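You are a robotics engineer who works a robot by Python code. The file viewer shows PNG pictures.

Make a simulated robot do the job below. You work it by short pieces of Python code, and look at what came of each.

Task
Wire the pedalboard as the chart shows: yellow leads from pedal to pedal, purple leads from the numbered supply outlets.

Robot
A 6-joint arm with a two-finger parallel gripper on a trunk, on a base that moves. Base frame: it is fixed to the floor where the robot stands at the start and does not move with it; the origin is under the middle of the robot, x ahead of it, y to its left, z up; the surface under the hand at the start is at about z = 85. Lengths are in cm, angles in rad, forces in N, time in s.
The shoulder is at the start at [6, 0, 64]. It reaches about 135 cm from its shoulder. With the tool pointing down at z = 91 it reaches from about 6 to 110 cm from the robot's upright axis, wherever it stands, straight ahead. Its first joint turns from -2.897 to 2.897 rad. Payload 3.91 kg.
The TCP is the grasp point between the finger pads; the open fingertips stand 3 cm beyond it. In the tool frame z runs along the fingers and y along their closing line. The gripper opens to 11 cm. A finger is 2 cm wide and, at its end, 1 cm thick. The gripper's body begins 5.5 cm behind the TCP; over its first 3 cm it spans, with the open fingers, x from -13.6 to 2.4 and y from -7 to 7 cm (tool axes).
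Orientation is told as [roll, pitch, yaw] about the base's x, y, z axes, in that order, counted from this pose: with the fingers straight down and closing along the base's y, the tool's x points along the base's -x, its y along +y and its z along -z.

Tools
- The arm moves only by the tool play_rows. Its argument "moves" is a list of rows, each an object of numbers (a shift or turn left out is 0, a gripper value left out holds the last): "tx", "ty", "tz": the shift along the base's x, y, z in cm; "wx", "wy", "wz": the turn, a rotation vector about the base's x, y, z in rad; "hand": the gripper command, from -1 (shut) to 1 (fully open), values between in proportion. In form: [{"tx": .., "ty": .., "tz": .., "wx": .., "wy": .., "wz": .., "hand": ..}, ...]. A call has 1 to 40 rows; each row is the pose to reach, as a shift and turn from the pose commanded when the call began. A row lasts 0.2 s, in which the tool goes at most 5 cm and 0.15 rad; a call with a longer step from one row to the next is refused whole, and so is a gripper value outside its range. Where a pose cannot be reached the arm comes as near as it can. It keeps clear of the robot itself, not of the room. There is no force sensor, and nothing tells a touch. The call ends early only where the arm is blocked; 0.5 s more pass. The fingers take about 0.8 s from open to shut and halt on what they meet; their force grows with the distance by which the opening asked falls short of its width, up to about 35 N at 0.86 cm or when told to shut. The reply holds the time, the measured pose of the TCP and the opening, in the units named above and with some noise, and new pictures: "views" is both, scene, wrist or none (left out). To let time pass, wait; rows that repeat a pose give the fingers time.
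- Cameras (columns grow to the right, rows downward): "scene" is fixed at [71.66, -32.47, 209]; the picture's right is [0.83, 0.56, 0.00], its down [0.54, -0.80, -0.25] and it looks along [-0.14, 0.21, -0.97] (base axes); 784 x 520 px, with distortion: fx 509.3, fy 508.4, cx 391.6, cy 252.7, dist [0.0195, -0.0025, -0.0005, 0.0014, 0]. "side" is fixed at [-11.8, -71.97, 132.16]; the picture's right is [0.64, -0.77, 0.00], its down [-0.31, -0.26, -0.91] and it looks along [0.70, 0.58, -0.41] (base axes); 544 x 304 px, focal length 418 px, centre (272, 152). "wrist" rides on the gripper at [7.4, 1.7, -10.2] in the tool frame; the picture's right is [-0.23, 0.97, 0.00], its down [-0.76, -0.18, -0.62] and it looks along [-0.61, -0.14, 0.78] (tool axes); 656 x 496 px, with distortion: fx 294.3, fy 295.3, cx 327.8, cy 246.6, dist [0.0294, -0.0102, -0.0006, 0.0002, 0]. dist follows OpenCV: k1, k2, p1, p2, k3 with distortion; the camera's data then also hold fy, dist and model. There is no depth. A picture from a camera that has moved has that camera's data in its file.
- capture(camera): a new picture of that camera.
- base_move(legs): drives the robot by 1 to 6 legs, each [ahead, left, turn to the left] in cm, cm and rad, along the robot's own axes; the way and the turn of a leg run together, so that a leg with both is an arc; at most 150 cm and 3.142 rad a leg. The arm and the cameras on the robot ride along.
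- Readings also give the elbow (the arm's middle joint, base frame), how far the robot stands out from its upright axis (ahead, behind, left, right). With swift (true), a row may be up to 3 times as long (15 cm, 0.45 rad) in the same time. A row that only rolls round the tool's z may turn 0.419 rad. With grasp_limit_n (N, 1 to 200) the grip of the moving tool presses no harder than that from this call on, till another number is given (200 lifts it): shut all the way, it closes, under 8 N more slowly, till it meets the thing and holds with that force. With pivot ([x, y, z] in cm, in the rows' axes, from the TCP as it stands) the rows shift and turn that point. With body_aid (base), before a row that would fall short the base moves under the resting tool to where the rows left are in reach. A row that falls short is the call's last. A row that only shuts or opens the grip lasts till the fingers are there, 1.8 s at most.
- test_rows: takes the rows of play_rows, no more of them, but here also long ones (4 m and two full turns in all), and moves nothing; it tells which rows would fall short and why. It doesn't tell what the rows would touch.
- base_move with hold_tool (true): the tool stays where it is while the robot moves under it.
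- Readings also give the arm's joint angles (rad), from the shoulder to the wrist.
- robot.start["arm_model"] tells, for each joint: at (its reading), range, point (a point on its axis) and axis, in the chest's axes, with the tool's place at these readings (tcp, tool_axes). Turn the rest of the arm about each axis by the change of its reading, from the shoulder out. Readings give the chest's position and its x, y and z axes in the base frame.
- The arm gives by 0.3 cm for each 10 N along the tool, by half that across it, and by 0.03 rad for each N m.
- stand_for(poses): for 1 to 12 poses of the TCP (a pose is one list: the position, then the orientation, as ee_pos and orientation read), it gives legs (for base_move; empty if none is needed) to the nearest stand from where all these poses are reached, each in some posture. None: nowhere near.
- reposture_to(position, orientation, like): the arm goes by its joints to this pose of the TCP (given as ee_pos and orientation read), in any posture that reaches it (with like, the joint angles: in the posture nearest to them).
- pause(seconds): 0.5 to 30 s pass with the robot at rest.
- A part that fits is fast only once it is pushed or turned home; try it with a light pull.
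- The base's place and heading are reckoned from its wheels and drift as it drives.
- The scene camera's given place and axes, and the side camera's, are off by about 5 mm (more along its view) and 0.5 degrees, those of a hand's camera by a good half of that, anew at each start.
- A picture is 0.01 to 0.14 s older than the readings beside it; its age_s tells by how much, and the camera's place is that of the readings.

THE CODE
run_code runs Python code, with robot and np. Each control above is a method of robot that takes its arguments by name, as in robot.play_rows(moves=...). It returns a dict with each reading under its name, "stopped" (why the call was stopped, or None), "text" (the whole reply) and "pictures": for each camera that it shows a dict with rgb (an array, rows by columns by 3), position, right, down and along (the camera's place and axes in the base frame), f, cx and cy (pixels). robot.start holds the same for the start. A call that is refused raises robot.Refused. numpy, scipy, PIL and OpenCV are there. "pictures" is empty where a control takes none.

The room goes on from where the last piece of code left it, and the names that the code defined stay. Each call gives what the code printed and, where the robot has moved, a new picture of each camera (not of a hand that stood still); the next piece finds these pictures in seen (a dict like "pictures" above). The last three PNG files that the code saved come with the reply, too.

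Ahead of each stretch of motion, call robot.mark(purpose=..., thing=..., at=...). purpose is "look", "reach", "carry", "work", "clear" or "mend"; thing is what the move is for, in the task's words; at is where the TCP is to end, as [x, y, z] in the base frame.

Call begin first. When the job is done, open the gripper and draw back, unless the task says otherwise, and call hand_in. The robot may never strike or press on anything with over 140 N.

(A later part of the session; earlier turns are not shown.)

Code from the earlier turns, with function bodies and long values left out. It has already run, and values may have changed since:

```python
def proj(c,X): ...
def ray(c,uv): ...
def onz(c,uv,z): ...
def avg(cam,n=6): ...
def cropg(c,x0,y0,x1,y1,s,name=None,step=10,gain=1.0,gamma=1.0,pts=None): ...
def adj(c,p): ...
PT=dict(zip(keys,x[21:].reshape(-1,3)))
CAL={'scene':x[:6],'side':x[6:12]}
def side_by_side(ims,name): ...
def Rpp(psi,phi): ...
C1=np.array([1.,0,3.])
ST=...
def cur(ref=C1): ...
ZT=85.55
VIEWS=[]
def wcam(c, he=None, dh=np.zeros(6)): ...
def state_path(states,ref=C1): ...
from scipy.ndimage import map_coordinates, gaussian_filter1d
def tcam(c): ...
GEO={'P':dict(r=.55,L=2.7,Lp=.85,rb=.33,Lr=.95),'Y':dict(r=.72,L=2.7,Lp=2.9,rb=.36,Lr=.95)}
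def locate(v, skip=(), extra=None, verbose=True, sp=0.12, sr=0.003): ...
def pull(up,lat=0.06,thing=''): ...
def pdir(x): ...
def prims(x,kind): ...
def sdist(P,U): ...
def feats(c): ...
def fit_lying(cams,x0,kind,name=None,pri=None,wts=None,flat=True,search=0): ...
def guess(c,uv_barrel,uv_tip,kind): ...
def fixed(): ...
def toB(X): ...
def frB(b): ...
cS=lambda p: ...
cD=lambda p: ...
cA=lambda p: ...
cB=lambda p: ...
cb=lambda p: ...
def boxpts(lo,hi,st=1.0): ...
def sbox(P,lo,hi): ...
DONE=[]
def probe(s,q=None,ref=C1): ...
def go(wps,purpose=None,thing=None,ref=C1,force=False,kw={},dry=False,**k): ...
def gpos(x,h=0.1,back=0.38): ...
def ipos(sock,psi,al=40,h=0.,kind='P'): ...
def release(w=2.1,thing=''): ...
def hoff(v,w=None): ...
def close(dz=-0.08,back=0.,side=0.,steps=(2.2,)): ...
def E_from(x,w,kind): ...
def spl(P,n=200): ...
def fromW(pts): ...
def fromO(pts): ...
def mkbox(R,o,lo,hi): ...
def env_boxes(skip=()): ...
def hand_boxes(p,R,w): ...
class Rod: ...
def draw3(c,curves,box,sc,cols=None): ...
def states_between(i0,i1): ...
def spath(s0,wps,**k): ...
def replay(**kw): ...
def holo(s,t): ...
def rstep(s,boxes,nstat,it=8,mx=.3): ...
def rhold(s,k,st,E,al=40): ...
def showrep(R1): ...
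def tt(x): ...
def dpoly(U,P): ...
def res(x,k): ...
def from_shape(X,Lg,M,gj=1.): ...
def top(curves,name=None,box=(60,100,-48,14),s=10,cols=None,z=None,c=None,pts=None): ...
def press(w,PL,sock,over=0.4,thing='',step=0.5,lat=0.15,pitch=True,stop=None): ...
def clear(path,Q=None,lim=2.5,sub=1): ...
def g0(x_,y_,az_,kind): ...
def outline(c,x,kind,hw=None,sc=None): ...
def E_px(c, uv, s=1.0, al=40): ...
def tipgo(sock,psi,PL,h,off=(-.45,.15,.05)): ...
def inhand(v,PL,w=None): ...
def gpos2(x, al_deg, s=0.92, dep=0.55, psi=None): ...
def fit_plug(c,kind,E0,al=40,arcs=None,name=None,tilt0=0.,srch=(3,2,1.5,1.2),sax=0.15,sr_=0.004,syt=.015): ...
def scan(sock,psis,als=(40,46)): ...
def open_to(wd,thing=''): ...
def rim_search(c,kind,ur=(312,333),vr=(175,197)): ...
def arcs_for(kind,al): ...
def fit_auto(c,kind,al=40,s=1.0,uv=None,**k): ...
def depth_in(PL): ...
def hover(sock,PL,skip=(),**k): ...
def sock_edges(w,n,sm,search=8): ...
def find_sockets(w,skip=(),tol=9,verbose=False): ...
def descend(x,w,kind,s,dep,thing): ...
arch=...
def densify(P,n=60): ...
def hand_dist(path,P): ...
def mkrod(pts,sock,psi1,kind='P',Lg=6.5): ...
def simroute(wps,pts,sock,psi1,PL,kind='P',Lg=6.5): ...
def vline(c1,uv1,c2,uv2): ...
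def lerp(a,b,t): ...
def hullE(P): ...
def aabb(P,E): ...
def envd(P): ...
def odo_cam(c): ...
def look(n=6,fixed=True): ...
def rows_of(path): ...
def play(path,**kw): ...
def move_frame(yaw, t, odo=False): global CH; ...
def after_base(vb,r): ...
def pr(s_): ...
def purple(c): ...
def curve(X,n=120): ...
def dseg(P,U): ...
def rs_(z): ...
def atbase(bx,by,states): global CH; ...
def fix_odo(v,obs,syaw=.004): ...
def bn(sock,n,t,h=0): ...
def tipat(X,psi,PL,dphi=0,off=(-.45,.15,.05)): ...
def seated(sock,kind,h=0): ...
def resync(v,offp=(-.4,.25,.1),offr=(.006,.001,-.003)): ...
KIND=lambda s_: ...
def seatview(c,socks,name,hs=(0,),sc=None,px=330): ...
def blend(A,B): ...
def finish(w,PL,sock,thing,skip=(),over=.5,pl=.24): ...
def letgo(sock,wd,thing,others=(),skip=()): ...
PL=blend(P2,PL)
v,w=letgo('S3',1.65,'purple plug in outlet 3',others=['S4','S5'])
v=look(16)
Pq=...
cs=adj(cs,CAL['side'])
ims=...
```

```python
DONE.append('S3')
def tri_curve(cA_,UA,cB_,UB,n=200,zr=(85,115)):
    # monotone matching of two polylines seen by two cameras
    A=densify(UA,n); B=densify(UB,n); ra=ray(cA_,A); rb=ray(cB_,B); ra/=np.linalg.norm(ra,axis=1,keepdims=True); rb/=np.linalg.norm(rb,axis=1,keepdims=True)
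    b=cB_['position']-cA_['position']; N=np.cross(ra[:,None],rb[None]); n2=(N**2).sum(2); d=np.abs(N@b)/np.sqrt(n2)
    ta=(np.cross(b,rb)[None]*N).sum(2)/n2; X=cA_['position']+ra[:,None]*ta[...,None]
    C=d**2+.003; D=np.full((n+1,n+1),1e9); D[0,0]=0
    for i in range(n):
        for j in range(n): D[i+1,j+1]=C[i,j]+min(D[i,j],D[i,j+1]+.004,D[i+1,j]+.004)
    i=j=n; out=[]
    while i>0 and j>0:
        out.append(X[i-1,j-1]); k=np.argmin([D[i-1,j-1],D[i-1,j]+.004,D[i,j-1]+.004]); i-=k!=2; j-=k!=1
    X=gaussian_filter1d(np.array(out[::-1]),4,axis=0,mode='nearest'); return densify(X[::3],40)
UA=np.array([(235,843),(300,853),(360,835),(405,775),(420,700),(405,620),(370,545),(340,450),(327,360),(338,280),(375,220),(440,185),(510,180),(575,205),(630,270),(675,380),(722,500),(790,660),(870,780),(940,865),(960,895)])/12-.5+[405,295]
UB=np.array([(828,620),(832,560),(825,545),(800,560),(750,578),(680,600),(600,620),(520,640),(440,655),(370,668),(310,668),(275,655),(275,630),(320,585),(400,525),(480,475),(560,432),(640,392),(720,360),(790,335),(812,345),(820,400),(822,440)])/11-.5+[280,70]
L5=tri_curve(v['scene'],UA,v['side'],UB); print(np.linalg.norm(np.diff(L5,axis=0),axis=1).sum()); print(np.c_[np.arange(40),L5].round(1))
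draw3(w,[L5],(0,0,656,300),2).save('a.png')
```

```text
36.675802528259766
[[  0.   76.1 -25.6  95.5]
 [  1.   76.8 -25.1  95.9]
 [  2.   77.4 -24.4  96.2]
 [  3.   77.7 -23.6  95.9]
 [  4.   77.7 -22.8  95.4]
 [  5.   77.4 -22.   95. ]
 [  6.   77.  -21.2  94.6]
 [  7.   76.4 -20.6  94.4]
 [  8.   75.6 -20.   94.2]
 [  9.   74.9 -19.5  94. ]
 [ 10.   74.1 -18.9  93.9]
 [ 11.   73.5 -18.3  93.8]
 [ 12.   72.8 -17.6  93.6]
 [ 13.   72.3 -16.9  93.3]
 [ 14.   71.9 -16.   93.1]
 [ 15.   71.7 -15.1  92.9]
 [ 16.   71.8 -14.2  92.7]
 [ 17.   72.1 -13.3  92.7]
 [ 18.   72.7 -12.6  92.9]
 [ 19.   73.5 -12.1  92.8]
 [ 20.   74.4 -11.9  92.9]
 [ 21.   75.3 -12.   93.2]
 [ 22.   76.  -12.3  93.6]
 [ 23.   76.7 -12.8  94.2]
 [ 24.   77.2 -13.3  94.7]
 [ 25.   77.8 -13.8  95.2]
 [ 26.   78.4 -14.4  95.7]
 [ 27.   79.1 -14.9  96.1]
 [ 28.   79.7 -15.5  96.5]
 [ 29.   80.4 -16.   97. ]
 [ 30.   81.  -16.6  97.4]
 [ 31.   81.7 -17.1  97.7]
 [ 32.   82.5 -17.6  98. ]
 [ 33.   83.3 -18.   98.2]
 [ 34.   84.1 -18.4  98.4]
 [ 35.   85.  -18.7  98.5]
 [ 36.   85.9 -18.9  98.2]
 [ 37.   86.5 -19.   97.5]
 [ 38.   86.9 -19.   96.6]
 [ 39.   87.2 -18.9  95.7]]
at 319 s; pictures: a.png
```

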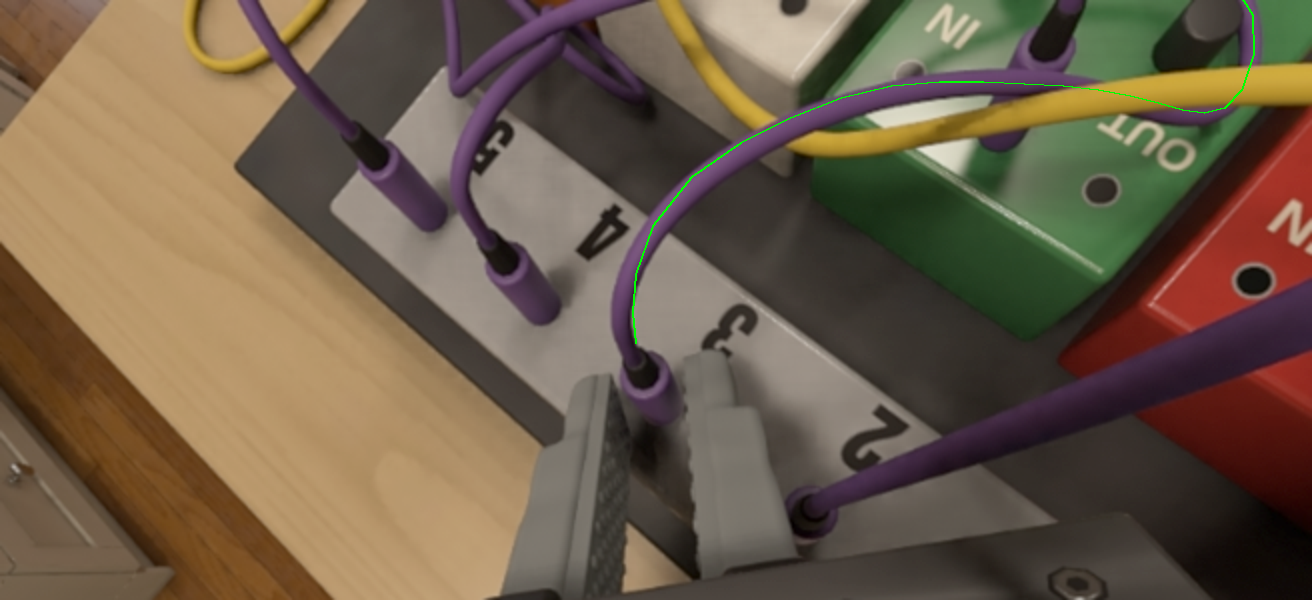

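```python
side_by_side([draw3(v['side'],[densify(arch),L5],(260,50,400,150),5),draw3(v['scene'],[densify(arch),L5],(400,250,520,390),4)],'a.png')
print(np.array(arch).round(1))
kn=[onz(v['scene'],np.array(u_)/12-.5+[405,295],93.3) for u_ in ((450,225),(312,400))]; print(kn)
X=(L5[21]+L5[22])/2; tg=L5[23]-L5[20]; print(X,np.degrees(np.arctan2(tg[1],tg[0])),np.degrees(np.arcsin(tg[2]/np.linalg.norm(tg))))
TP=np.array([0,0,2.2])
def at_tp(X,psi,phi,wd,off=(-.4,.45,.1)):
    R=Rpp(psi,phi); return np.r_[X-np.array(off)-R@TP+R@C1,psi,phi,wd]
for psi in (-25,-15,-5):
  for phi in (-20,-30,-38):
    s_=at_tp(X,psi,phi,1.8,off=(0,0,0)); pr(s_); print('   arch',hand_dist(state_path([s_]),densify(arch)).round(1))
```

```text
[[ 78.1   3.6  95.3]
 [ 78.3   3.   99. ]
 [ 79.5  -1.  102.5]
 [ 81.   -5.  106.5]
 [ 82.5  -8.  108. ]
 [ 85.  -11.  106. ]
 [ 87.  -13.  101. ]
 [ 87.8 -14.   96. ]]
[array([ 72.899, -13.55 ,  93.3  ]), array([ 72.568, -17.83 ,  93.3  ])]
[ 75.647 -12.168  93.415] -22.018676116042 28.445957778087397
[ 75.  -11.9  92.3 -25.  -20.    1.8] q [ 0.23 -0.04  1.86 -0.08  0.99  0.24] marg 0.71 err 0.0 {'finger-pedals': 0.7, 'finger-knobs': 0.3, 'finger-plugs': 0.9}
   arch [[2.  0.2 9.9 8.9]]
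[ 75.2 -12.   92.2 -25.  -30.    1.8] q [ 0.21 -0.1   1.94 -0.15  0.79  0.3 ] marg 0.63 err 0.0 {'finger-pedals': 0.6, 'finger-knobs': 0.3, 'finger-plugs': 0.8}
   arch [[ 3.   0.7 11.   9.4]]
[ 75.4 -12.   92.2 -25.  -38.    1.8] q [ 0.2  -0.13  2.01 -0.24  0.63  0.38] marg 0.56 err 0.0 {'finger-pedals': 0.5, 'finger-knobs': 0.2, 'finger-plugs': 0.8}
   arch [[ 3.7  1.4 11.9  9.9]]
[ 75.  -12.   92.3 -15.  -20.    1.8] q [ 0.25 -0.04  1.86 -0.    0.98  0.01] marg 0.71 err 0.0 {'finger-pedals': 0.7, 'finger-knobs': 0.6, 'finger-plugs': 0.8}
   arch [[ 2.7 -0.9 11.1  9.2]]
[ 75.2 -12.   92.2 -15.  -30.    1.8] q [ 0.25 -0.1   1.94 -0.    0.77  0.01] marg 0.62 err 0.0 {'finger-pedals': 0.6, 'finger-knobs': 0.5, 'finger-plugs': 0.8}
   arch [[ 3.7 -0.2 12.5 10. ]]
[ 75.4 -12.1  92.2 -15.  -38.    1.8] q [ 0.25 -0.14  2.01 -0.01  0.6   0.01] marg 0.55 err 0.0 {'finger-pedals': 0.5, 'finger-knobs': 0.5, 'finger-plugs': 0.8}
   arch [[ 4.4  0.8 13.5 10.6]]
[ 75.  -12.1  92.3  -5.  -20.    1.8] q [ 0.27 -0.04  1.86  0.08  0.99 -0.23] marg 0.71 err 0.0 {'finger-pedals': 0.7, 'finger-knobs': 0.9, 'finger-plugs': 0.6}
   arch [[ 3.4 -1.3 12.3  9.7]]
[ 75.2 -12.1  92.2  -5.  -30.    1.8] q [ 0.29 -0.1   1.94  0.15  0.79 -0.28] marg 0.62 err 0.0 {'finger-pedals': 0.6, 'finger-knobs': 0.8, 'finger-plugs': 0.9}
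   arch [[ 4.5 -0.3 13.8 10.6]]
[ 75.4 -12.1  92.2  -5.  -38.    1.8] q [ 0.3  -0.13  2.01  0.23  0.63 -0.36] marg 0.56 err 0.0 {'finger-pedals': 0.5, 'finger-knobs': 0.7, 'finger-plugs': 0.9}
   arch [[ 5.4  0.6 14.9 11.3]]
at 319 s; pictures: a.png
```

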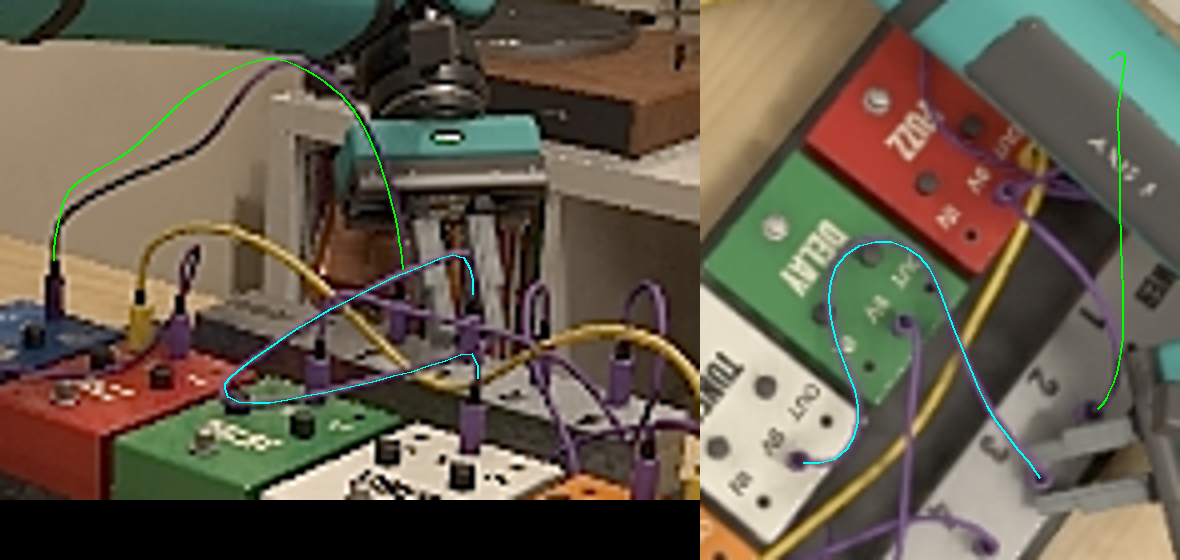

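```python
cropg(VIEWS[119]['scene'],440,245,520,365,10,'a.png',gamma=.8,step=5)
cropg(VIEWS[122]['side'],255,50,355,135,12,'b.png',gamma=.7,step=5)
```

```text
at 319 s; pictures: a.png, b.png
```

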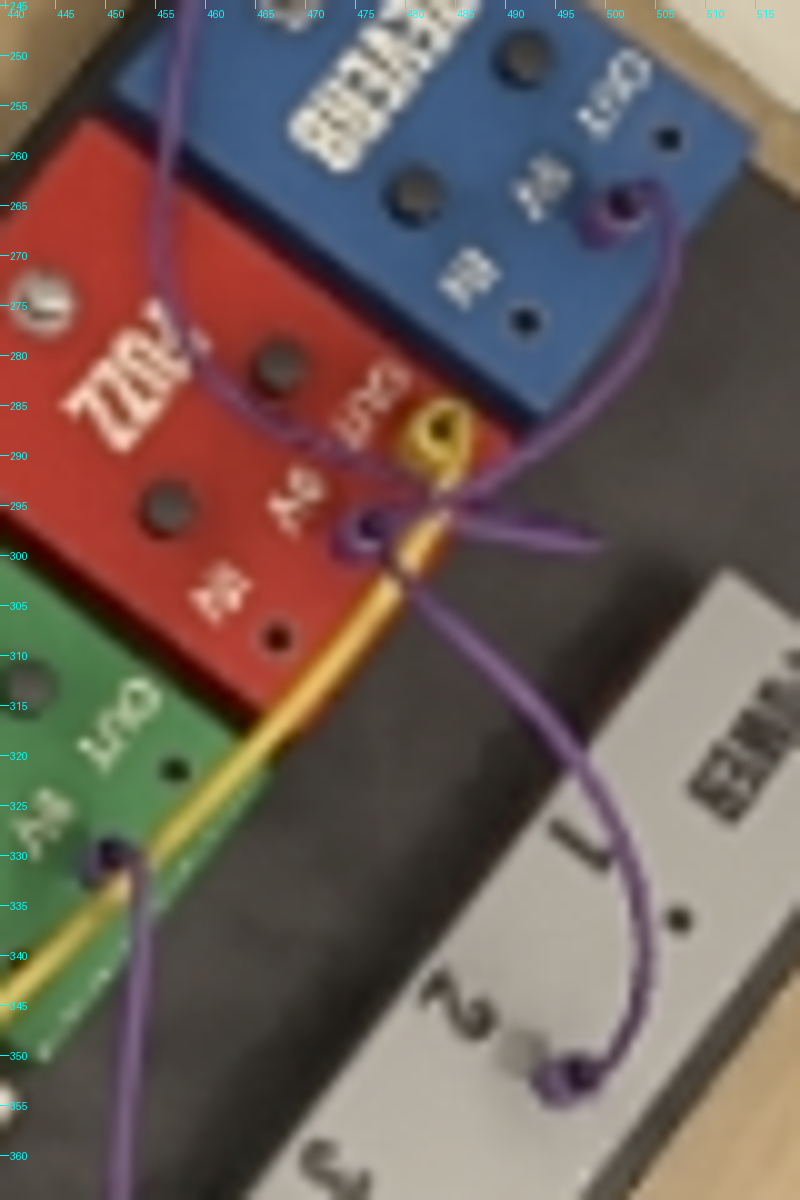

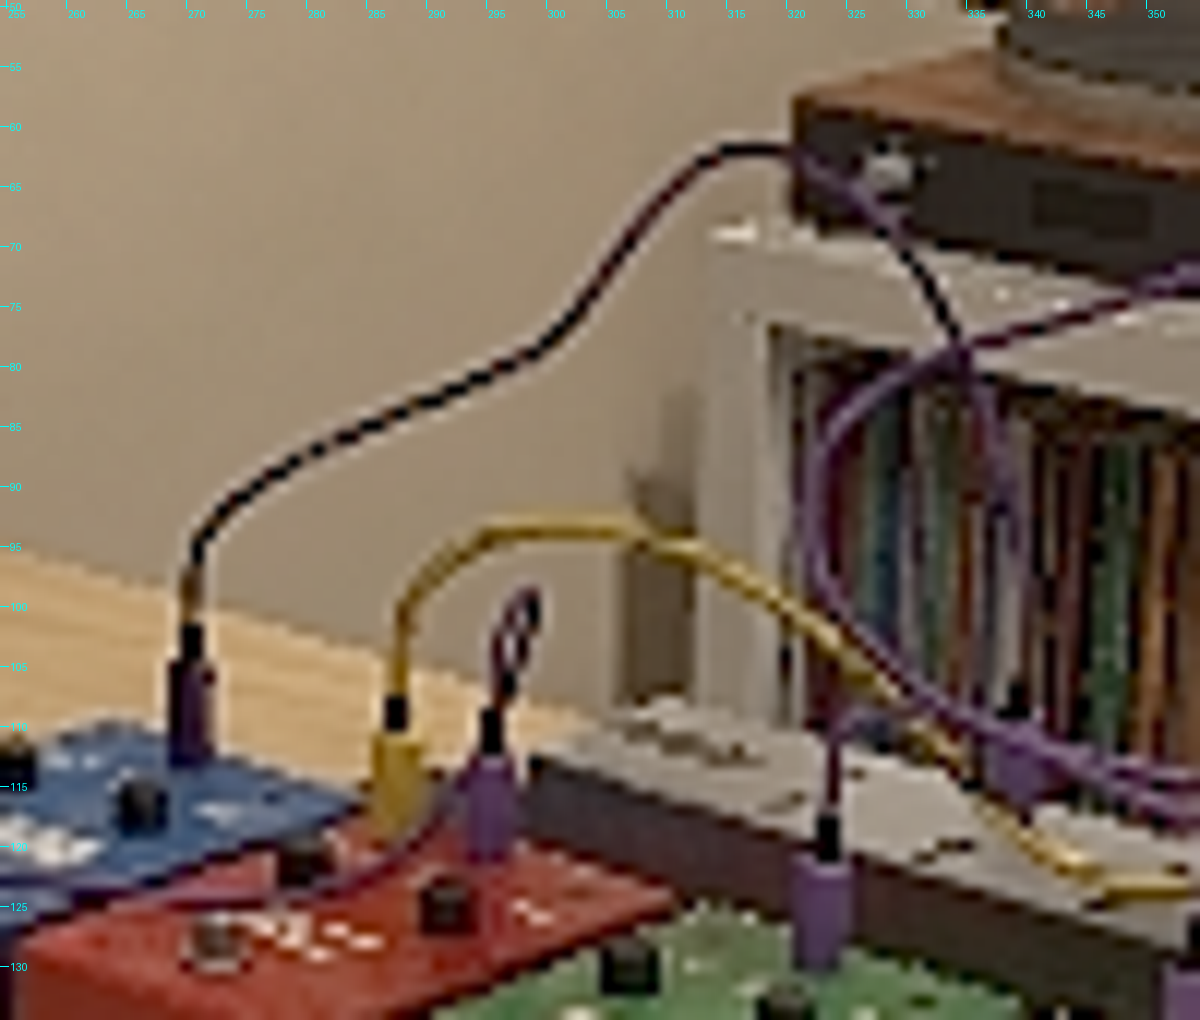

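```python
UA=np.array([(622,203),(650,188),(670,225),(668,290),(635,355),(570,425),(490,480),(430,510),(395,535),(392,560),(420,600),(490,665),(560,745),(620,840),(645,930),(635,1020),(605,1070),(580,1078)])/10-.5+[440,245]
UB=np.array([(192,625),(198,550),(230,505),(300,460),(400,415),(480,380),(545,345),(600,285),(650,215),(700,165),(750,148),(810,160),(870,205),(930,280),(980,390),(1008,510),(1018,610),(1016,680)])/12-.5+[255,50]
arch=tri_curve(VIEWS[119]['scene'],UA,VIEWS[122]['side'],UB); print(np.linalg.norm(np.diff(arch,axis=0),axis=1).sum()); print(arch[::2].round(1))
for psi in (-35,-25,-15):
  for phi in (-30,-38,-44):
    s_=at_tp(X,psi,phi,1.8,off=(0,0,0)); pr(s_); print('   arch',hand_dist(state_path([s_]),densify(arch)).round(1))
for i in (13,14,15):
  tg=L5[i+1]-L5[i-1]; print(i,L5[i],np.degrees(np.arctan2(tg[1],tg[0])))
```

```text
39.013401788028304
[[ 78.1   3.5  95.6]
 [ 78.4   3.2  97.5]
 [ 79.1   2.1  99. ]
 [ 79.7   0.5 100. ]
 [ 79.7  -1.3 101. ]
 [ 79.5  -3.  101.9]
 [ 79.   -4.8 102.8]
 [ 78.3  -6.4 103.7]
 [ 77.6  -7.9 104.8]
 [ 77.5  -9.1 106.4]
 [ 78.3 -10.  107.9]
 [ 80.1 -10.5 108.5]
 [ 82.  -10.9 108. ]
 [ 83.7 -11.3 107. ]
 [ 85.  -11.8 105.6]
 [ 86.1 -12.4 104. ]
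 [ 86.8 -12.9 102.2]
 [ 87.3 -13.3 100.3]
 [ 87.7 -13.5  98.4]
 [ 88.  -13.7  96.4]]
[ 75.3 -11.9  92.2 -35.  -30.    1.8] q [ 0.18 -0.09  1.93 -0.28  0.83  0.57] marg 0.64 err 0.0 {'finger-pedals': 0.6, 'finger-knobs': 0.1, 'finger-plugs': 1.0}
   arch [[-0.7 -1.2  8.   5.1]]
[ 75.4 -12.   92.2 -35.  -38.    1.8] q [ 0.16 -0.12  2.   -0.43  0.7   0.7 ] marg 0.57 err 0.0 {'finger-pedals': 0.5, 'finger-knobs': 0.1, 'finger-plugs': 1.0}
   arch [[ 0.2 -1.2  9.3  5.9]]
[ 75.5 -12.1  92.1 -35.  -44.    1.8] q [ 0.14 -0.14  2.05 -0.58  0.6   0.84] marg 0.52 err 0.0 {'finger-pedals': 0.5, 'finger-knobs': 0.0, 'finger-plugs': 1.0}
   arch [[ 0.9 -1.2 10.3  6.5]]
[ 75.2 -12.   92.2 -25.  -30.    1.8] q [ 0.21 -0.1   1.94 -0.15  0.79  0.3 ] marg 0.63 err 0.0 {'finger-pedals': 0.6, 'finger-knobs': 0.3, 'finger-plugs': 0.8}
   arch [[ 0.1 -1.4  8.9  5.6]]
[ 75.4 -12.   92.2 -25.  -38.    1.8] q [ 0.2  -0.13  2.01 -0.24  0.63  0.38] marg 0.56 err 0.0 {'finger-pedals': 0.5, 'finger-knobs': 0.2, 'finger-plugs': 0.8}
   arch [[ 1.1 -1.4 10.3  6.4]]
[ 75.5 -12.1  92.1 -25.  -44.    1.8] q [ 0.19 -0.16  2.06 -0.34  0.51  0.47] marg 0.51 err 0.0 {'finger-pedals': 0.5, 'finger-knobs': 0.1, 'finger-plugs': 0.8}
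   arch [[ 2.  -1.4 11.3  7.1]]
[ 75.2 -12.   92.2 -15.  -30.    1.8] q [ 0.25 -0.1   1.94 -0.    0.77  0.01] marg 0.62 err 0.0 {'finger-pedals': 0.6, 'finger-knobs': 0.5, 'finger-plugs': 0.8}
   arch [[ 1.1 -1.8  9.7  6.1]]
[ 75.4 -12.1  92.2 -15.  -38.    1.8] q [ 0.25 -0.14  2.01 -0.01  0.6   0.01] marg 0.55 err 0.0 {'finger-pedals': 0.5, 'finger-knobs': 0.5, 'finger-plugs': 0.8}
   arch [[ 2.3 -1.8 11.1  7. ]]
[ 75.5 -12.1  92.1 -15.  -44.    1.8] q [ 0.25 -0.16  2.07 -0.01  0.47  0.01] marg 0.50 err 0.0 {'finger-pedals': 0.5, 'finger-knobs': 0.4, 'finger-plugs': 0.8}
   arch [[ 3.2 -1.3 12.2  7.7]]
13 [ 72.309 -16.85   93.34 ] 120.0042496693887
14 [ 71.918 -16.025  93.11 ] 109.29730966278697
15 [ 71.706 -15.128  92.919] 95.27029851073392
at 319 s; pictures: none, as the robot has not moved
```

```python
v=look(8); cs=avg('side',16); cs.pop('all'); cs=adj(cs,CAL['side']); cc=avg('scene',16); cc.pop('all'); cc=adj(cc,CAL['scene'])
x4=fit_lying([cc,cs],np.r_[60,12.7,86.5,152,-25],'P','a.png',flat=False)
for psi in (130,140,152):
    for phi in (-18,-23):
        pr(np.r_[gpos2(x4,40,s=.9,dep=.47),psi,phi,2.6])
scan('S1',(40,48,55,62),als=(40,45))
side_by_side([cropg(cc,425,185,495,255,9,gamma=.8),cropg(cs,185,110,255,170,9,gamma=.8)],'b.png')
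```

```text
view 129 camTCP-cmd [-0.346  0.154  0.174] dR [-0.002 -0.005  0.002]
plug [ 59.525  12.145  86.389 180.451  -4.618]
[ 60.   12.1  86.  130.  -18.    2.6] q [-0.07 -0.12  2.05  0.25  1.41 -2.27] marg 0.52 err 0.0 {'body-chart': 1.3, 'cam-pedals': 3.8, 'cam-knobs': 3.1, 'finger-table': 0.7, 'finger-chart': 2.2}
[ 60.   12.1  86.  130.  -23.    2.6] q [-0.04 -0.1   2.04  0.31  1.46 -2.31] marg 0.53 err 0.0 {'body-pedals': 3.4, 'body-chart': 0.7, 'cam-pedals': 2.8, 'cam-knobs': 2.3, 'finger-table': 0.7, 'finger-chart': 2.2, 'wrist-chart': 3.1}
[ 60.   12.1  86.  140.  -18.    2.6] q [-0.08 -0.11  2.03  0.22  1.44 -2.42] marg 0.53 err 0.0 {'body-chart': 1.8, 'cam-pedals': 3.8, 'cam-knobs': 2.3, 'finger-table': 0.7, 'finger-chart': 2.2}
[ 60.   12.1  86.  140.  -23.    2.6] q [-0.06 -0.08  2.02  0.27  1.5  -2.45] marg 0.50 err 0.0 {'body-pedals': 3.7, 'body-chart': 1.1, 'cam-pedals': 2.8, 'cam-knobs': 1.3, 'finger-table': 0.7, 'finger-chart': 2.2, 'flange-chart': 3.6, 'wrist-chart': 2.3, 'fore-chart': 3.7}
[ 60.   12.1  86.  152.  -18.    2.6] q [-0.1  -0.09  2.02  0.17  1.48 -2.59] marg 0.41 err 0.0 {'body-chart': 2.6, 'cam-pedals': 3.8, 'cam-knobs': 2.4, 'finger-table': 0.7, 'finger-chart': 2.6, 'wrist-chart': 3.5}
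[ 60.   12.1  86.  152.  -23.    2.6] q [-0.08 -0.06  2.    0.21  1.55 -2.62] marg 0.38 err 0.0 {'body-pedals': 3.9, 'body-chart': 1.8, 'cam-pedals': 2.8, 'cam-knobs': 1.4, 'finger-table': 0.7, 'finger-chart': 2.4, 'flange-chart': 3.1, 'wrist-chart': 1.6, 'fore-chart': 3.0}
S1 40 40 marg 0.07 {}
S1 40 48 marg 0.15 {}
S1 40 55 marg 0.22 {}
S1 40 62 marg 0.29 {}
S1 45 40 marg 0.02 {}
S1 45 48 marg 0.10 {}
S1 45 55 marg 0.17 {'fore-chart': 1.5}
S1 45 62 marg 0.25 {'fore-chart': 0.5}
at 319 s; pictures: a.png, b.png
```

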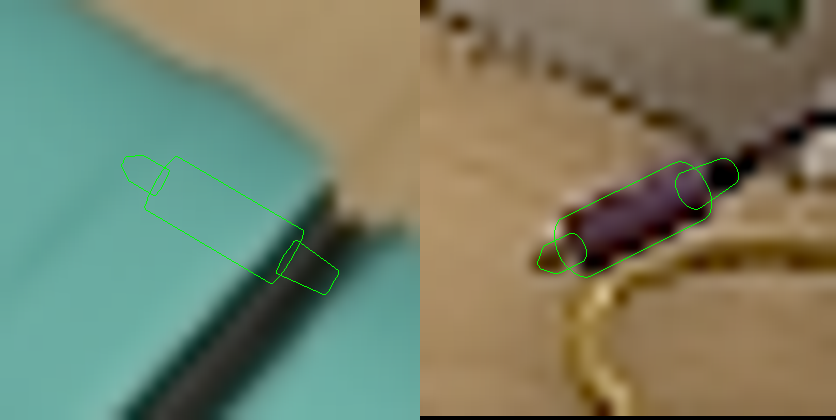

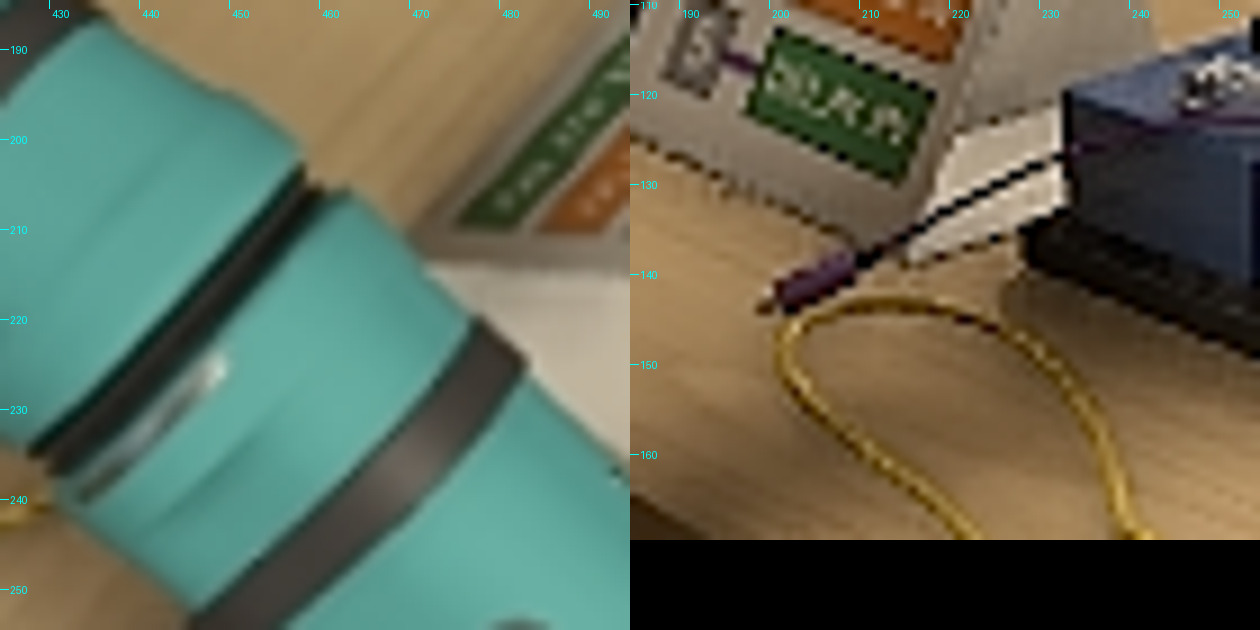

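```python
x4=fit_lying([VIEWS[119]['scene'],cs],np.r_[60,12.7,86.5,152,-25],'P','a.png',flat=False)
g=gpos2(x4,40,s=.9,dep=.47); print(g)
for psi in (140,150):
    for phi in (-18,-22):
        pr(np.r_[g,psi,phi,2.6])
c=cur(); tz=ST['R'][:,2]; offp=np.array([-.4,.3,.2])
wps=[np.r_[c[:3]-tz*2.6+[0,0,.5],c[3],c[4],1.65], np.r_[c[:3]-tz*5+[.8,-1.2,4],c[3]+4,c[4]-12,1.65],
     np.r_[86,-20,107,66,6,1.8], np.r_[70,-17,106,95,-4,2.2], np.r_[60,-1,101,130,-12,2.8], np.r_[g-offp+[-.8,-1,8],145,-17,2.8], np.r_[g-offp+[0,0,3.5],147,-19,2.8]]
path=go(wps,dry=True); print(hand_dist(path,densify(arch)).round(1))
side_by_side([cropg(VIEWS[119]['scene'],425,185,495,255,9,gamma=.8),cropg(cs,185,110,255,170,9,gamma=.8)],'b.png')
```

```text
plug [ 60.13   12.516  86.203 140.401 -24.869]
[60.597 12.13  85.965]
[ 60.6  12.1  86.  140.  -18.    2.6] q [-0.08 -0.1   2.02  0.22  1.44 -2.42] marg 0.54 err 0.0 {'body-chart': 1.3, 'cam-pedals': 3.8, 'cam-knobs': 2.3, 'finger-table': 0.8, 'finger-chart': 2.0, 'wrist-chart': 3.5}
[ 60.6  12.1  86.  140.  -22.    2.6] q [-0.06 -0.07  2.01  0.26  1.49 -2.45] marg 0.51 err 0.0 {'body-pedals': 3.5, 'body-chart': 0.7, 'cam-pedals': 3.0, 'cam-knobs': 1.5, 'finger-table': 0.8, 'finger-chart': 1.9, 'flange-chart': 3.4, 'wrist-chart': 2.2, 'fore-chart': 3.5}
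[ 60.6  12.1  86.  150.  -18.    2.6] q [-0.1  -0.08  2.01  0.18  1.47 -2.57] marg 0.44 err 0.0 {'body-chart': 2.0, 'cam-pedals': 3.8, 'cam-knobs': 2.4, 'finger-table': 0.8, 'finger-chart': 2.2, 'wrist-chart': 3.1}
[ 60.6  12.1  86.  150.  -22.    2.6] q [-0.08 -0.06  2.    0.21  1.53 -2.59] marg 0.42 err 0.0 {'body-pedals': 3.7, 'body-chart': 1.3, 'cam-pedals': 3.0, 'cam-knobs': 1.6, 'finger-table': 0.8, 'finger-chart': 2.2, 'flange-chart': 2.9, 'wrist-chart': 1.6, 'fore-chart': 3.0}
rows 23 ikerr 0.00 margin [2.5   1.298 0.609 2.209 0.066 0.48 ] qend [-0.083 -0.089  1.957  0.199  1.541 -2.522]
{'finger-supply': (1.5, 0), 'finger-plugs': (-0.0, 0)}
[[ 1.9  5.4  4.4  1.2]
 [ 3.1  6.7  6.9  1.9]
 [ 3.6  7.4  8.8  3. ]
 [ 4.4  7.3  9.9  3.5]
 [ 5.1  7.2 11.   3.9]
 [ 5.8  7.3 12.2  4.4]
 [ 6.4  7.5 13.5  5.1]
 [ 6.6  7.2 14.4  5.6]
 [ 7.   6.6 14.8  6.4]
 [ 7.3  6.7 15.2  6.7]
 [ 7.1  6.8 15.7  6.6]
 [ 6.8  8.4 16.4  7.2]
 [ 7.6 10.2 16.7  8.4]
 [ 8.1 12.1 16.6 10.1]
 [ 8.6 14.4 16.  11.8]
 [10.6 17.  14.2 13.8]
 [13.1 19.3 12.2 15.8]
 [14.8 20.8 10.5 16.5]
 [14.7 20.8 10.5 16.6]
 [15.4 21.1 11.3 17.2]
 [15.9 21.3  9.7 17.4]
 [14.9 20.3  7.7 16.7]
 [14.1 19.5  6.8 16.2]]
at 319 s; pictures: a.png, b.png
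```

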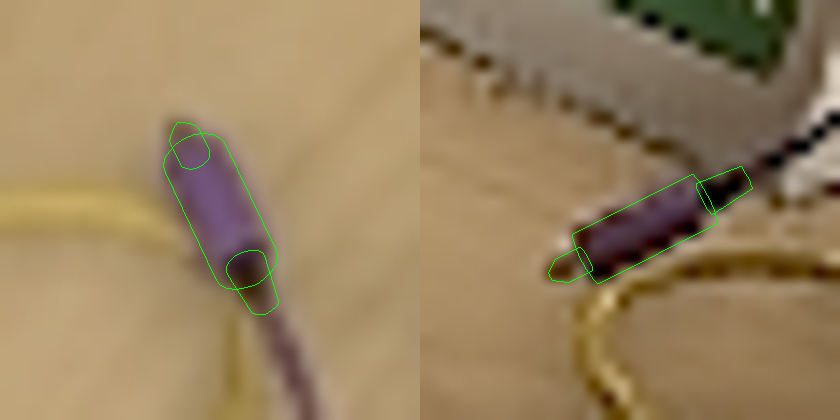

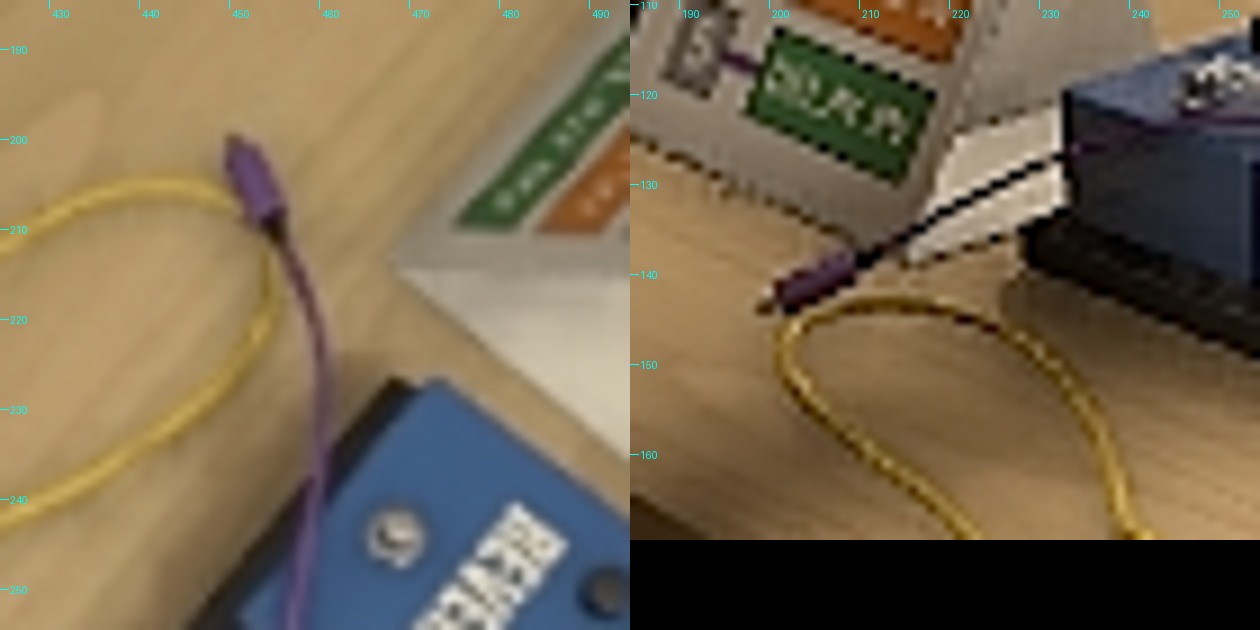

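```python
wps[0][4]-=2
go(wps,'reach','other plug of the purple lead from FUZZ 9V')
v=look(8); w=wcam(v['wrist']); print('off',hoff(v,w))
x=fit_lying([w,v['side']],x4,'P','a.png',flat=False)
seatview(v['side'],['S3','S2','S5','TUN_9V'],'b.png',px=380)
```

```text
rows 23 ikerr 0.00 margin [2.501 1.298 0.609 2.219 0.088 0.48 ] qend [-0.083 -0.089  1.957  0.199  1.541 -2.522]
{'finger-supply': (1.4, 0), 'finger-plugs': (-0.0, 0)}
t 325.2 ee-cmd [-0.229  0.585  0.072] dR [-0.003  0.005  0.002] grip 2.78 q [-0.093 -0.099  1.963  0.199  1.545 -2.512]
view 130 camTCP-cmd [-0.233  0.391  0.197] dR [-0.003  0.003 -0.   ]
off [-0.242  0.382  0.197]
plug [ 60.165  12.677  86.114 140.264 -25.446]
at 325 s; pictures: scene, wrist, side, a.png, b.png
```

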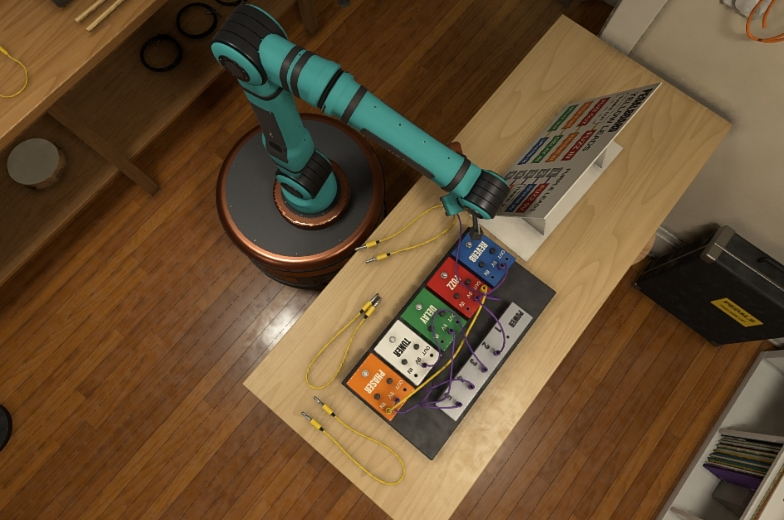

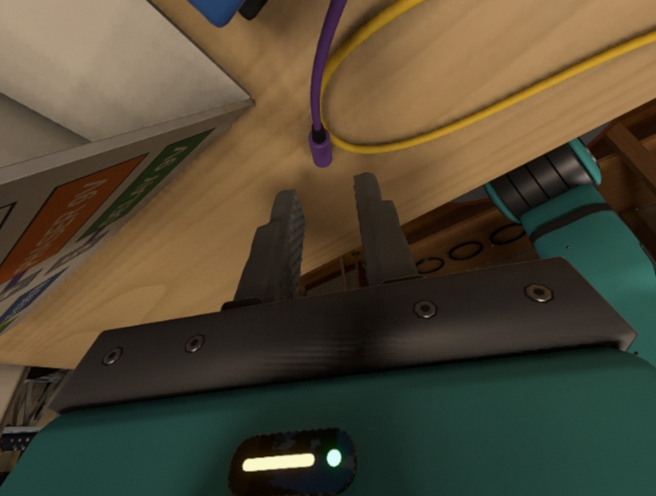

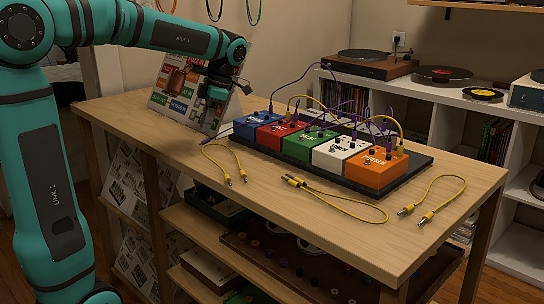

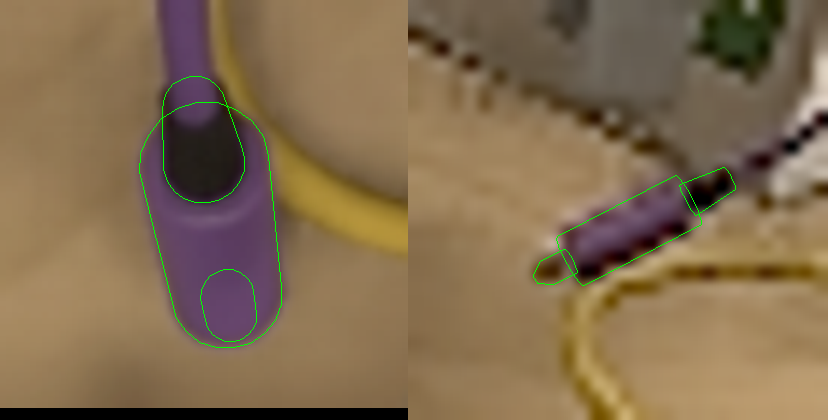

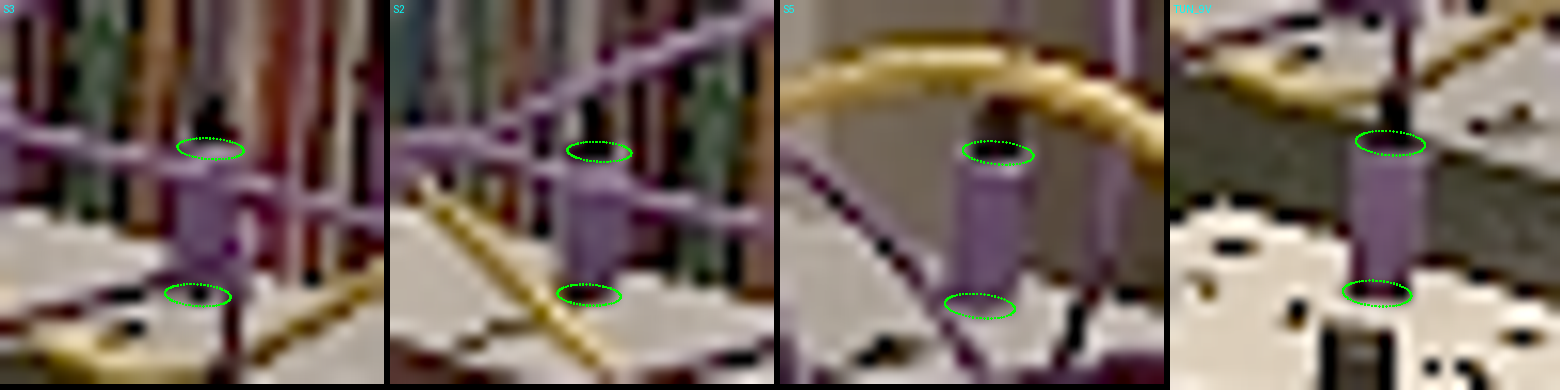

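```python
Xc=onz(w,np.array([251.,102.]),ZT+.3); print('corner',Xc,envd(Xc[None])['chart'])
a=pdir(x); dn=np.cross(a,np.cross(a,[0,0,1.])); dn/=np.linalg.norm(dn)
tg=x[:3]+a*(.9-1.35)+dn*.45; print(tg)
e=np.r_[tg-hoff(v,w),146,-20.5,2.4]
path=go([e],dry=True,vmax=1.6); print(clear(state_path([np.r_[tg,146,-20.5,2.4]]),lim=3))
if abs(envd(Xc[None])['chart'][0])<.6:
    go([e],'reach','other plug of the purple lead from FUZZ 9V',vmax=1.6)
    v2=look(8,False); w2=wcam(v2['wrist']); p,R=w2['hand']; print('C1-tg',p+R@C1-tg)
    xe=x.copy(); xe[:3]+=p+R@C1-tg
    side_by_side([outline(w2,xe,'P',hw=38,sc=6),outline(w2,x,'P',hw=38,sc=6)],'a.png')
```

```text
corner [64.356 13.249 85.515] [0.248]
[60.626 12.294 85.901]
rows 4 ikerr 0.00 margin [2.781 1.38  0.559 2.644 0.474 0.474] qend [-0.076 -0.068  2.007  0.218  1.491 -2.528]
{'body-chart': (0.9, 3), 'finger-table': (0.5, 3), 'finger-chart': (1.9, 3), 'cam-knobs': (1.6, 3), 'wrist-chart': (1.9, 3)}
{'body-chart': (1.2, 0), 'cam-knobs': (1.8, 0), 'finger-table': (0.7, 0), 'finger-chart': (2.1, 0), 'wrist-chart': (2.3, 0)}
rows 4 ikerr 0.00 margin [2.781 1.38  0.559 2.644 0.474 0.474] qend [-0.076 -0.068  2.007  0.218  1.491 -2.528]
{'body-chart': (0.9, 3), 'finger-table': (0.5, 3), 'finger-chart': (1.9, 3), 'cam-knobs': (1.6, 3), 'wrist-chart': (1.9, 3)}
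t 326.6 ee-cmd [-0.349  0.309  0.166] dR [ 0.002 -0.001  0.003] grip 2.42 q [-0.082 -0.082  2.016  0.222  1.491 -2.524]
view 131 camTCP-cmd [-0.412  0.361  0.259] dR [ 0.003 -0.001  0.001]
C1-tg [-0.167 -0.011  0.062]
at 327 s; pictures: scene, wrist, side, a.png
```

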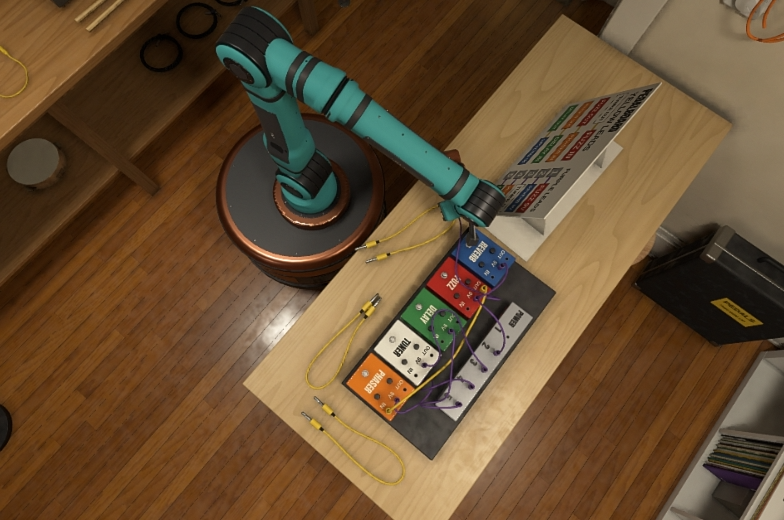

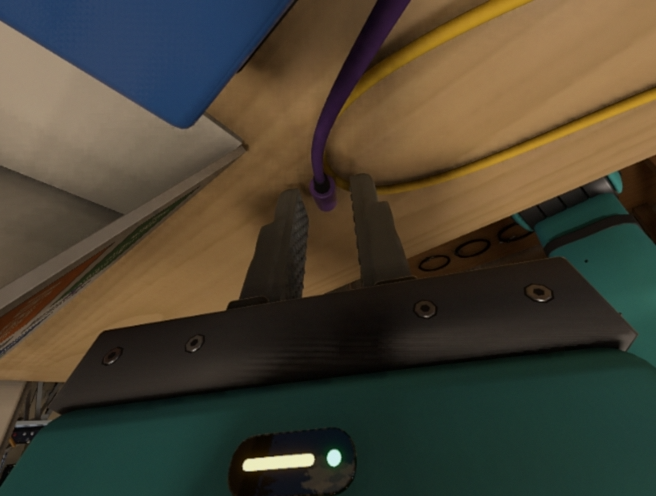

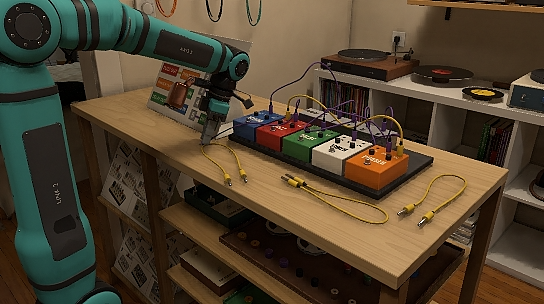

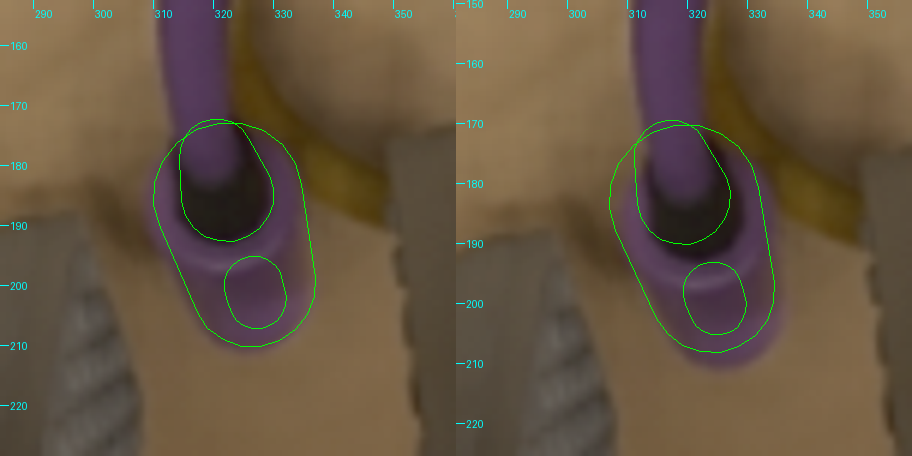

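```python
close(dz=0,back=.05,steps=(1.7,))
v=look(8,False)
PL=fit_auto(v['wrist'],'P',al=44,s=.95,uv=(321.5,186),name='a.png')
cropg(v['wrist'],240,120,420,260,5,'b.png',gamma=.6)
```

```text
t 327.5 ee-cmd [-0.38   0.477  0.086] dR [0.003 0.002 0.003] grip 1.05 q [-0.082 -0.08   2.016  0.222  1.492 -2.525]
view 132 camTCP-cmd [-0.337  0.229  0.255] dR [ 0.006 -0.     0.002]
E [1.469 0.054 1.785] axial -0.25 tilt 2.5 ytilt -0.6 tip [-1.07   0.017  4.194] {'front': (21, 0.1), 'rear': (56, 0.2), 'base': (29, 0.1)}
start (321.5, 186) corner ahead of rear face 1.20, axis above corner 0.56
at 328 s; pictures: scene, wrist, side, a.png, b.png
```

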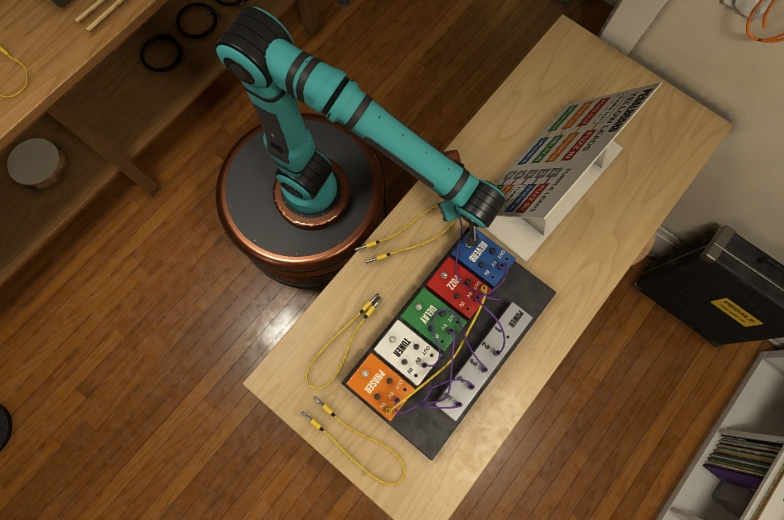

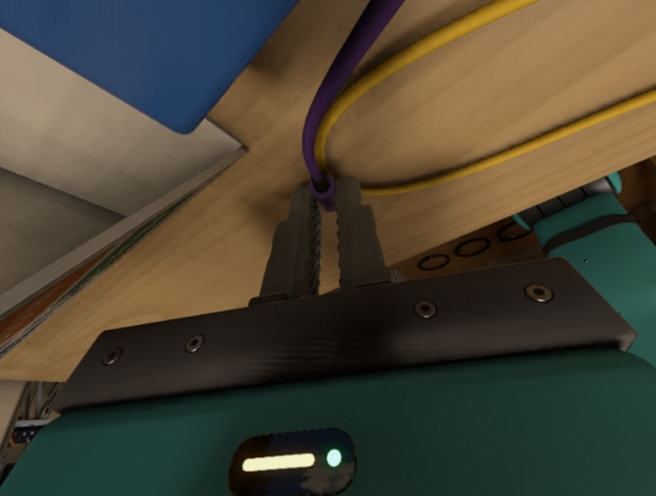

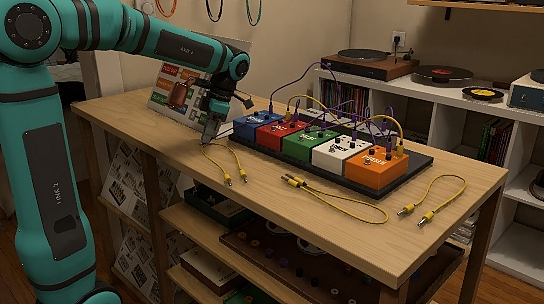

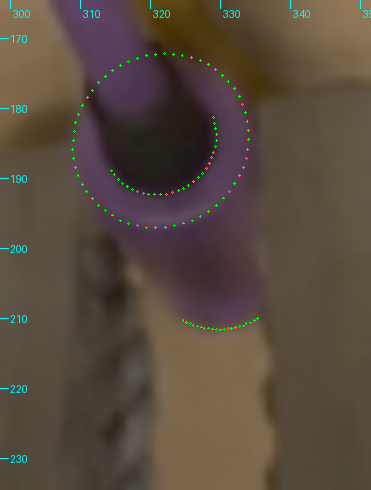

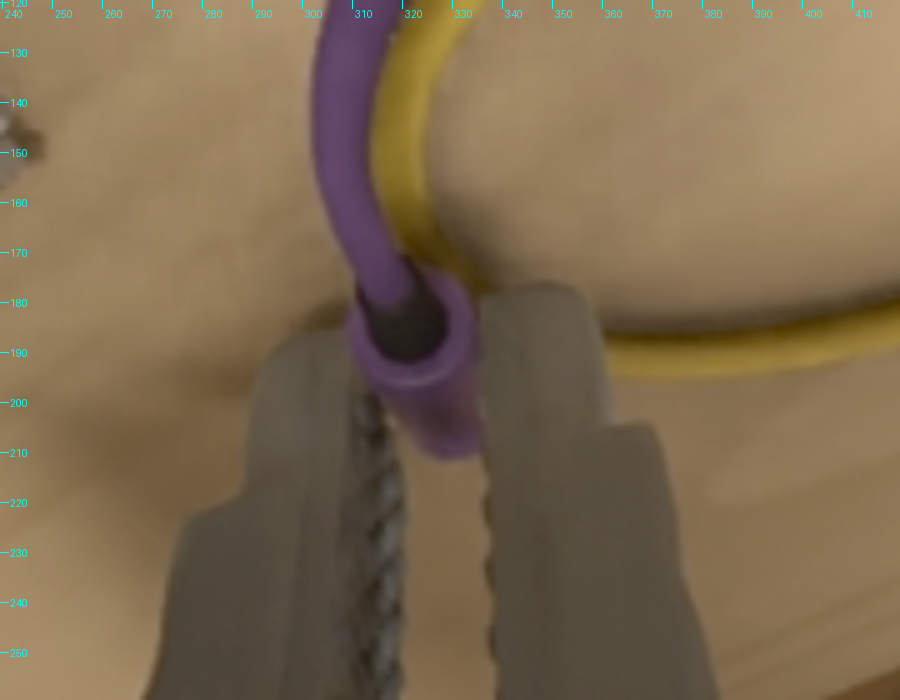

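```python
v=look(30,False)
for s0 in (.8,1.0,1.2):
    Pq=fit_auto(v['wrist'],'P',al=45,s=s0,uv=(321.3,184.5),sax=1.)
for i in (121,122,123,124):
    Pq=fit_auto(VIEWS[i]['wrist'],'P',al=45,s=1.,uv=(320.8,185.2),sax=1.)
side_by_side([cropg(c_,295,160,355,225,9,gamma=.6) for c_ in (v['wrist'],VIEWS[121]['wrist'],VIEWS[122]['wrist'])],'a.png')
```

```text
view 133 camTCP-cmd [-0.337  0.229  0.255] dR [ 0.006 -0.     0.002]
E [1.513 0.065 1.696] axial -0.48 tilt 1.4 ytilt -0.6 tip [-1.021  0.031  4.11 ] {'front': (22, 0.08), 'rear': (54, 0.15), 'base': (29, 0.09)}
start (321.3, 184.5) corner ahead of rear face 1.28, axis above corner 0.59
E [1.514 0.065 1.695] axial -0.29 tilt 1.4 ytilt -0.6 tip [-1.02   0.029  4.109] {'front': (22, 0.09), 'rear': (54, 0.19), 'base': (29, 0.09)}
start (321.3, 184.5) corner ahead of rear face 1.29, axis above corner 0.59
E [1.516 0.065 1.692] axial -0.09 tilt 1.4 ytilt -0.6 tip [-1.019  0.03   4.106] {'front': (22, 0.09), 'rear': (54, 0.19), 'base': (29, 0.09)}
start (321.3, 184.5) corner ahead of rear face 1.29, axis above corner 0.59
E [1.348 0.001 1.927] axial -0.00 tilt 0.8 ytilt -0.1 tip [-1.161 -0.003  4.367] {'front': (13, 0.29), 'rear': (41, 0.34), 'base': (29, 0.16)}
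start (320.8, 185.2) corner ahead of rear face 1.00, axis above corner 0.53
E [1.379 0.007 1.881] axial -0.06 tilt -0.0 ytilt 0.6 tip [-1.094  0.043  4.357] {'front': (22, 0.01), 'rear': (54, 0.1), 'base': (29, 0.1)}
start (320.8, 185.2) corner ahead of rear face 1.06, axis above corner 0.52
E [ 1.35  -0.004  1.979] axial 0.03 tilt 0.5 ytilt 0.4 tip [-1.147  0.023  4.432] {'front': (22, 0.01), 'rear': (49, 0.29), 'base': (29, 0.08)}
start (320.8, 185.2) corner ahead of rear face 0.97, axis above corner 0.48
E [ 1.358 -0.001  1.959] axial 0.01 tilt 1.5 ytilt 0.1 tip [-1.181  0.003  4.367] {'front': (17, 0.06), 'rear': (51, 0.29), 'base': (29, 0.1)}
start (320.8, 185.2) corner ahead of rear face 0.99, axis above corner 0.51
at 328 s; pictures: a.png
```

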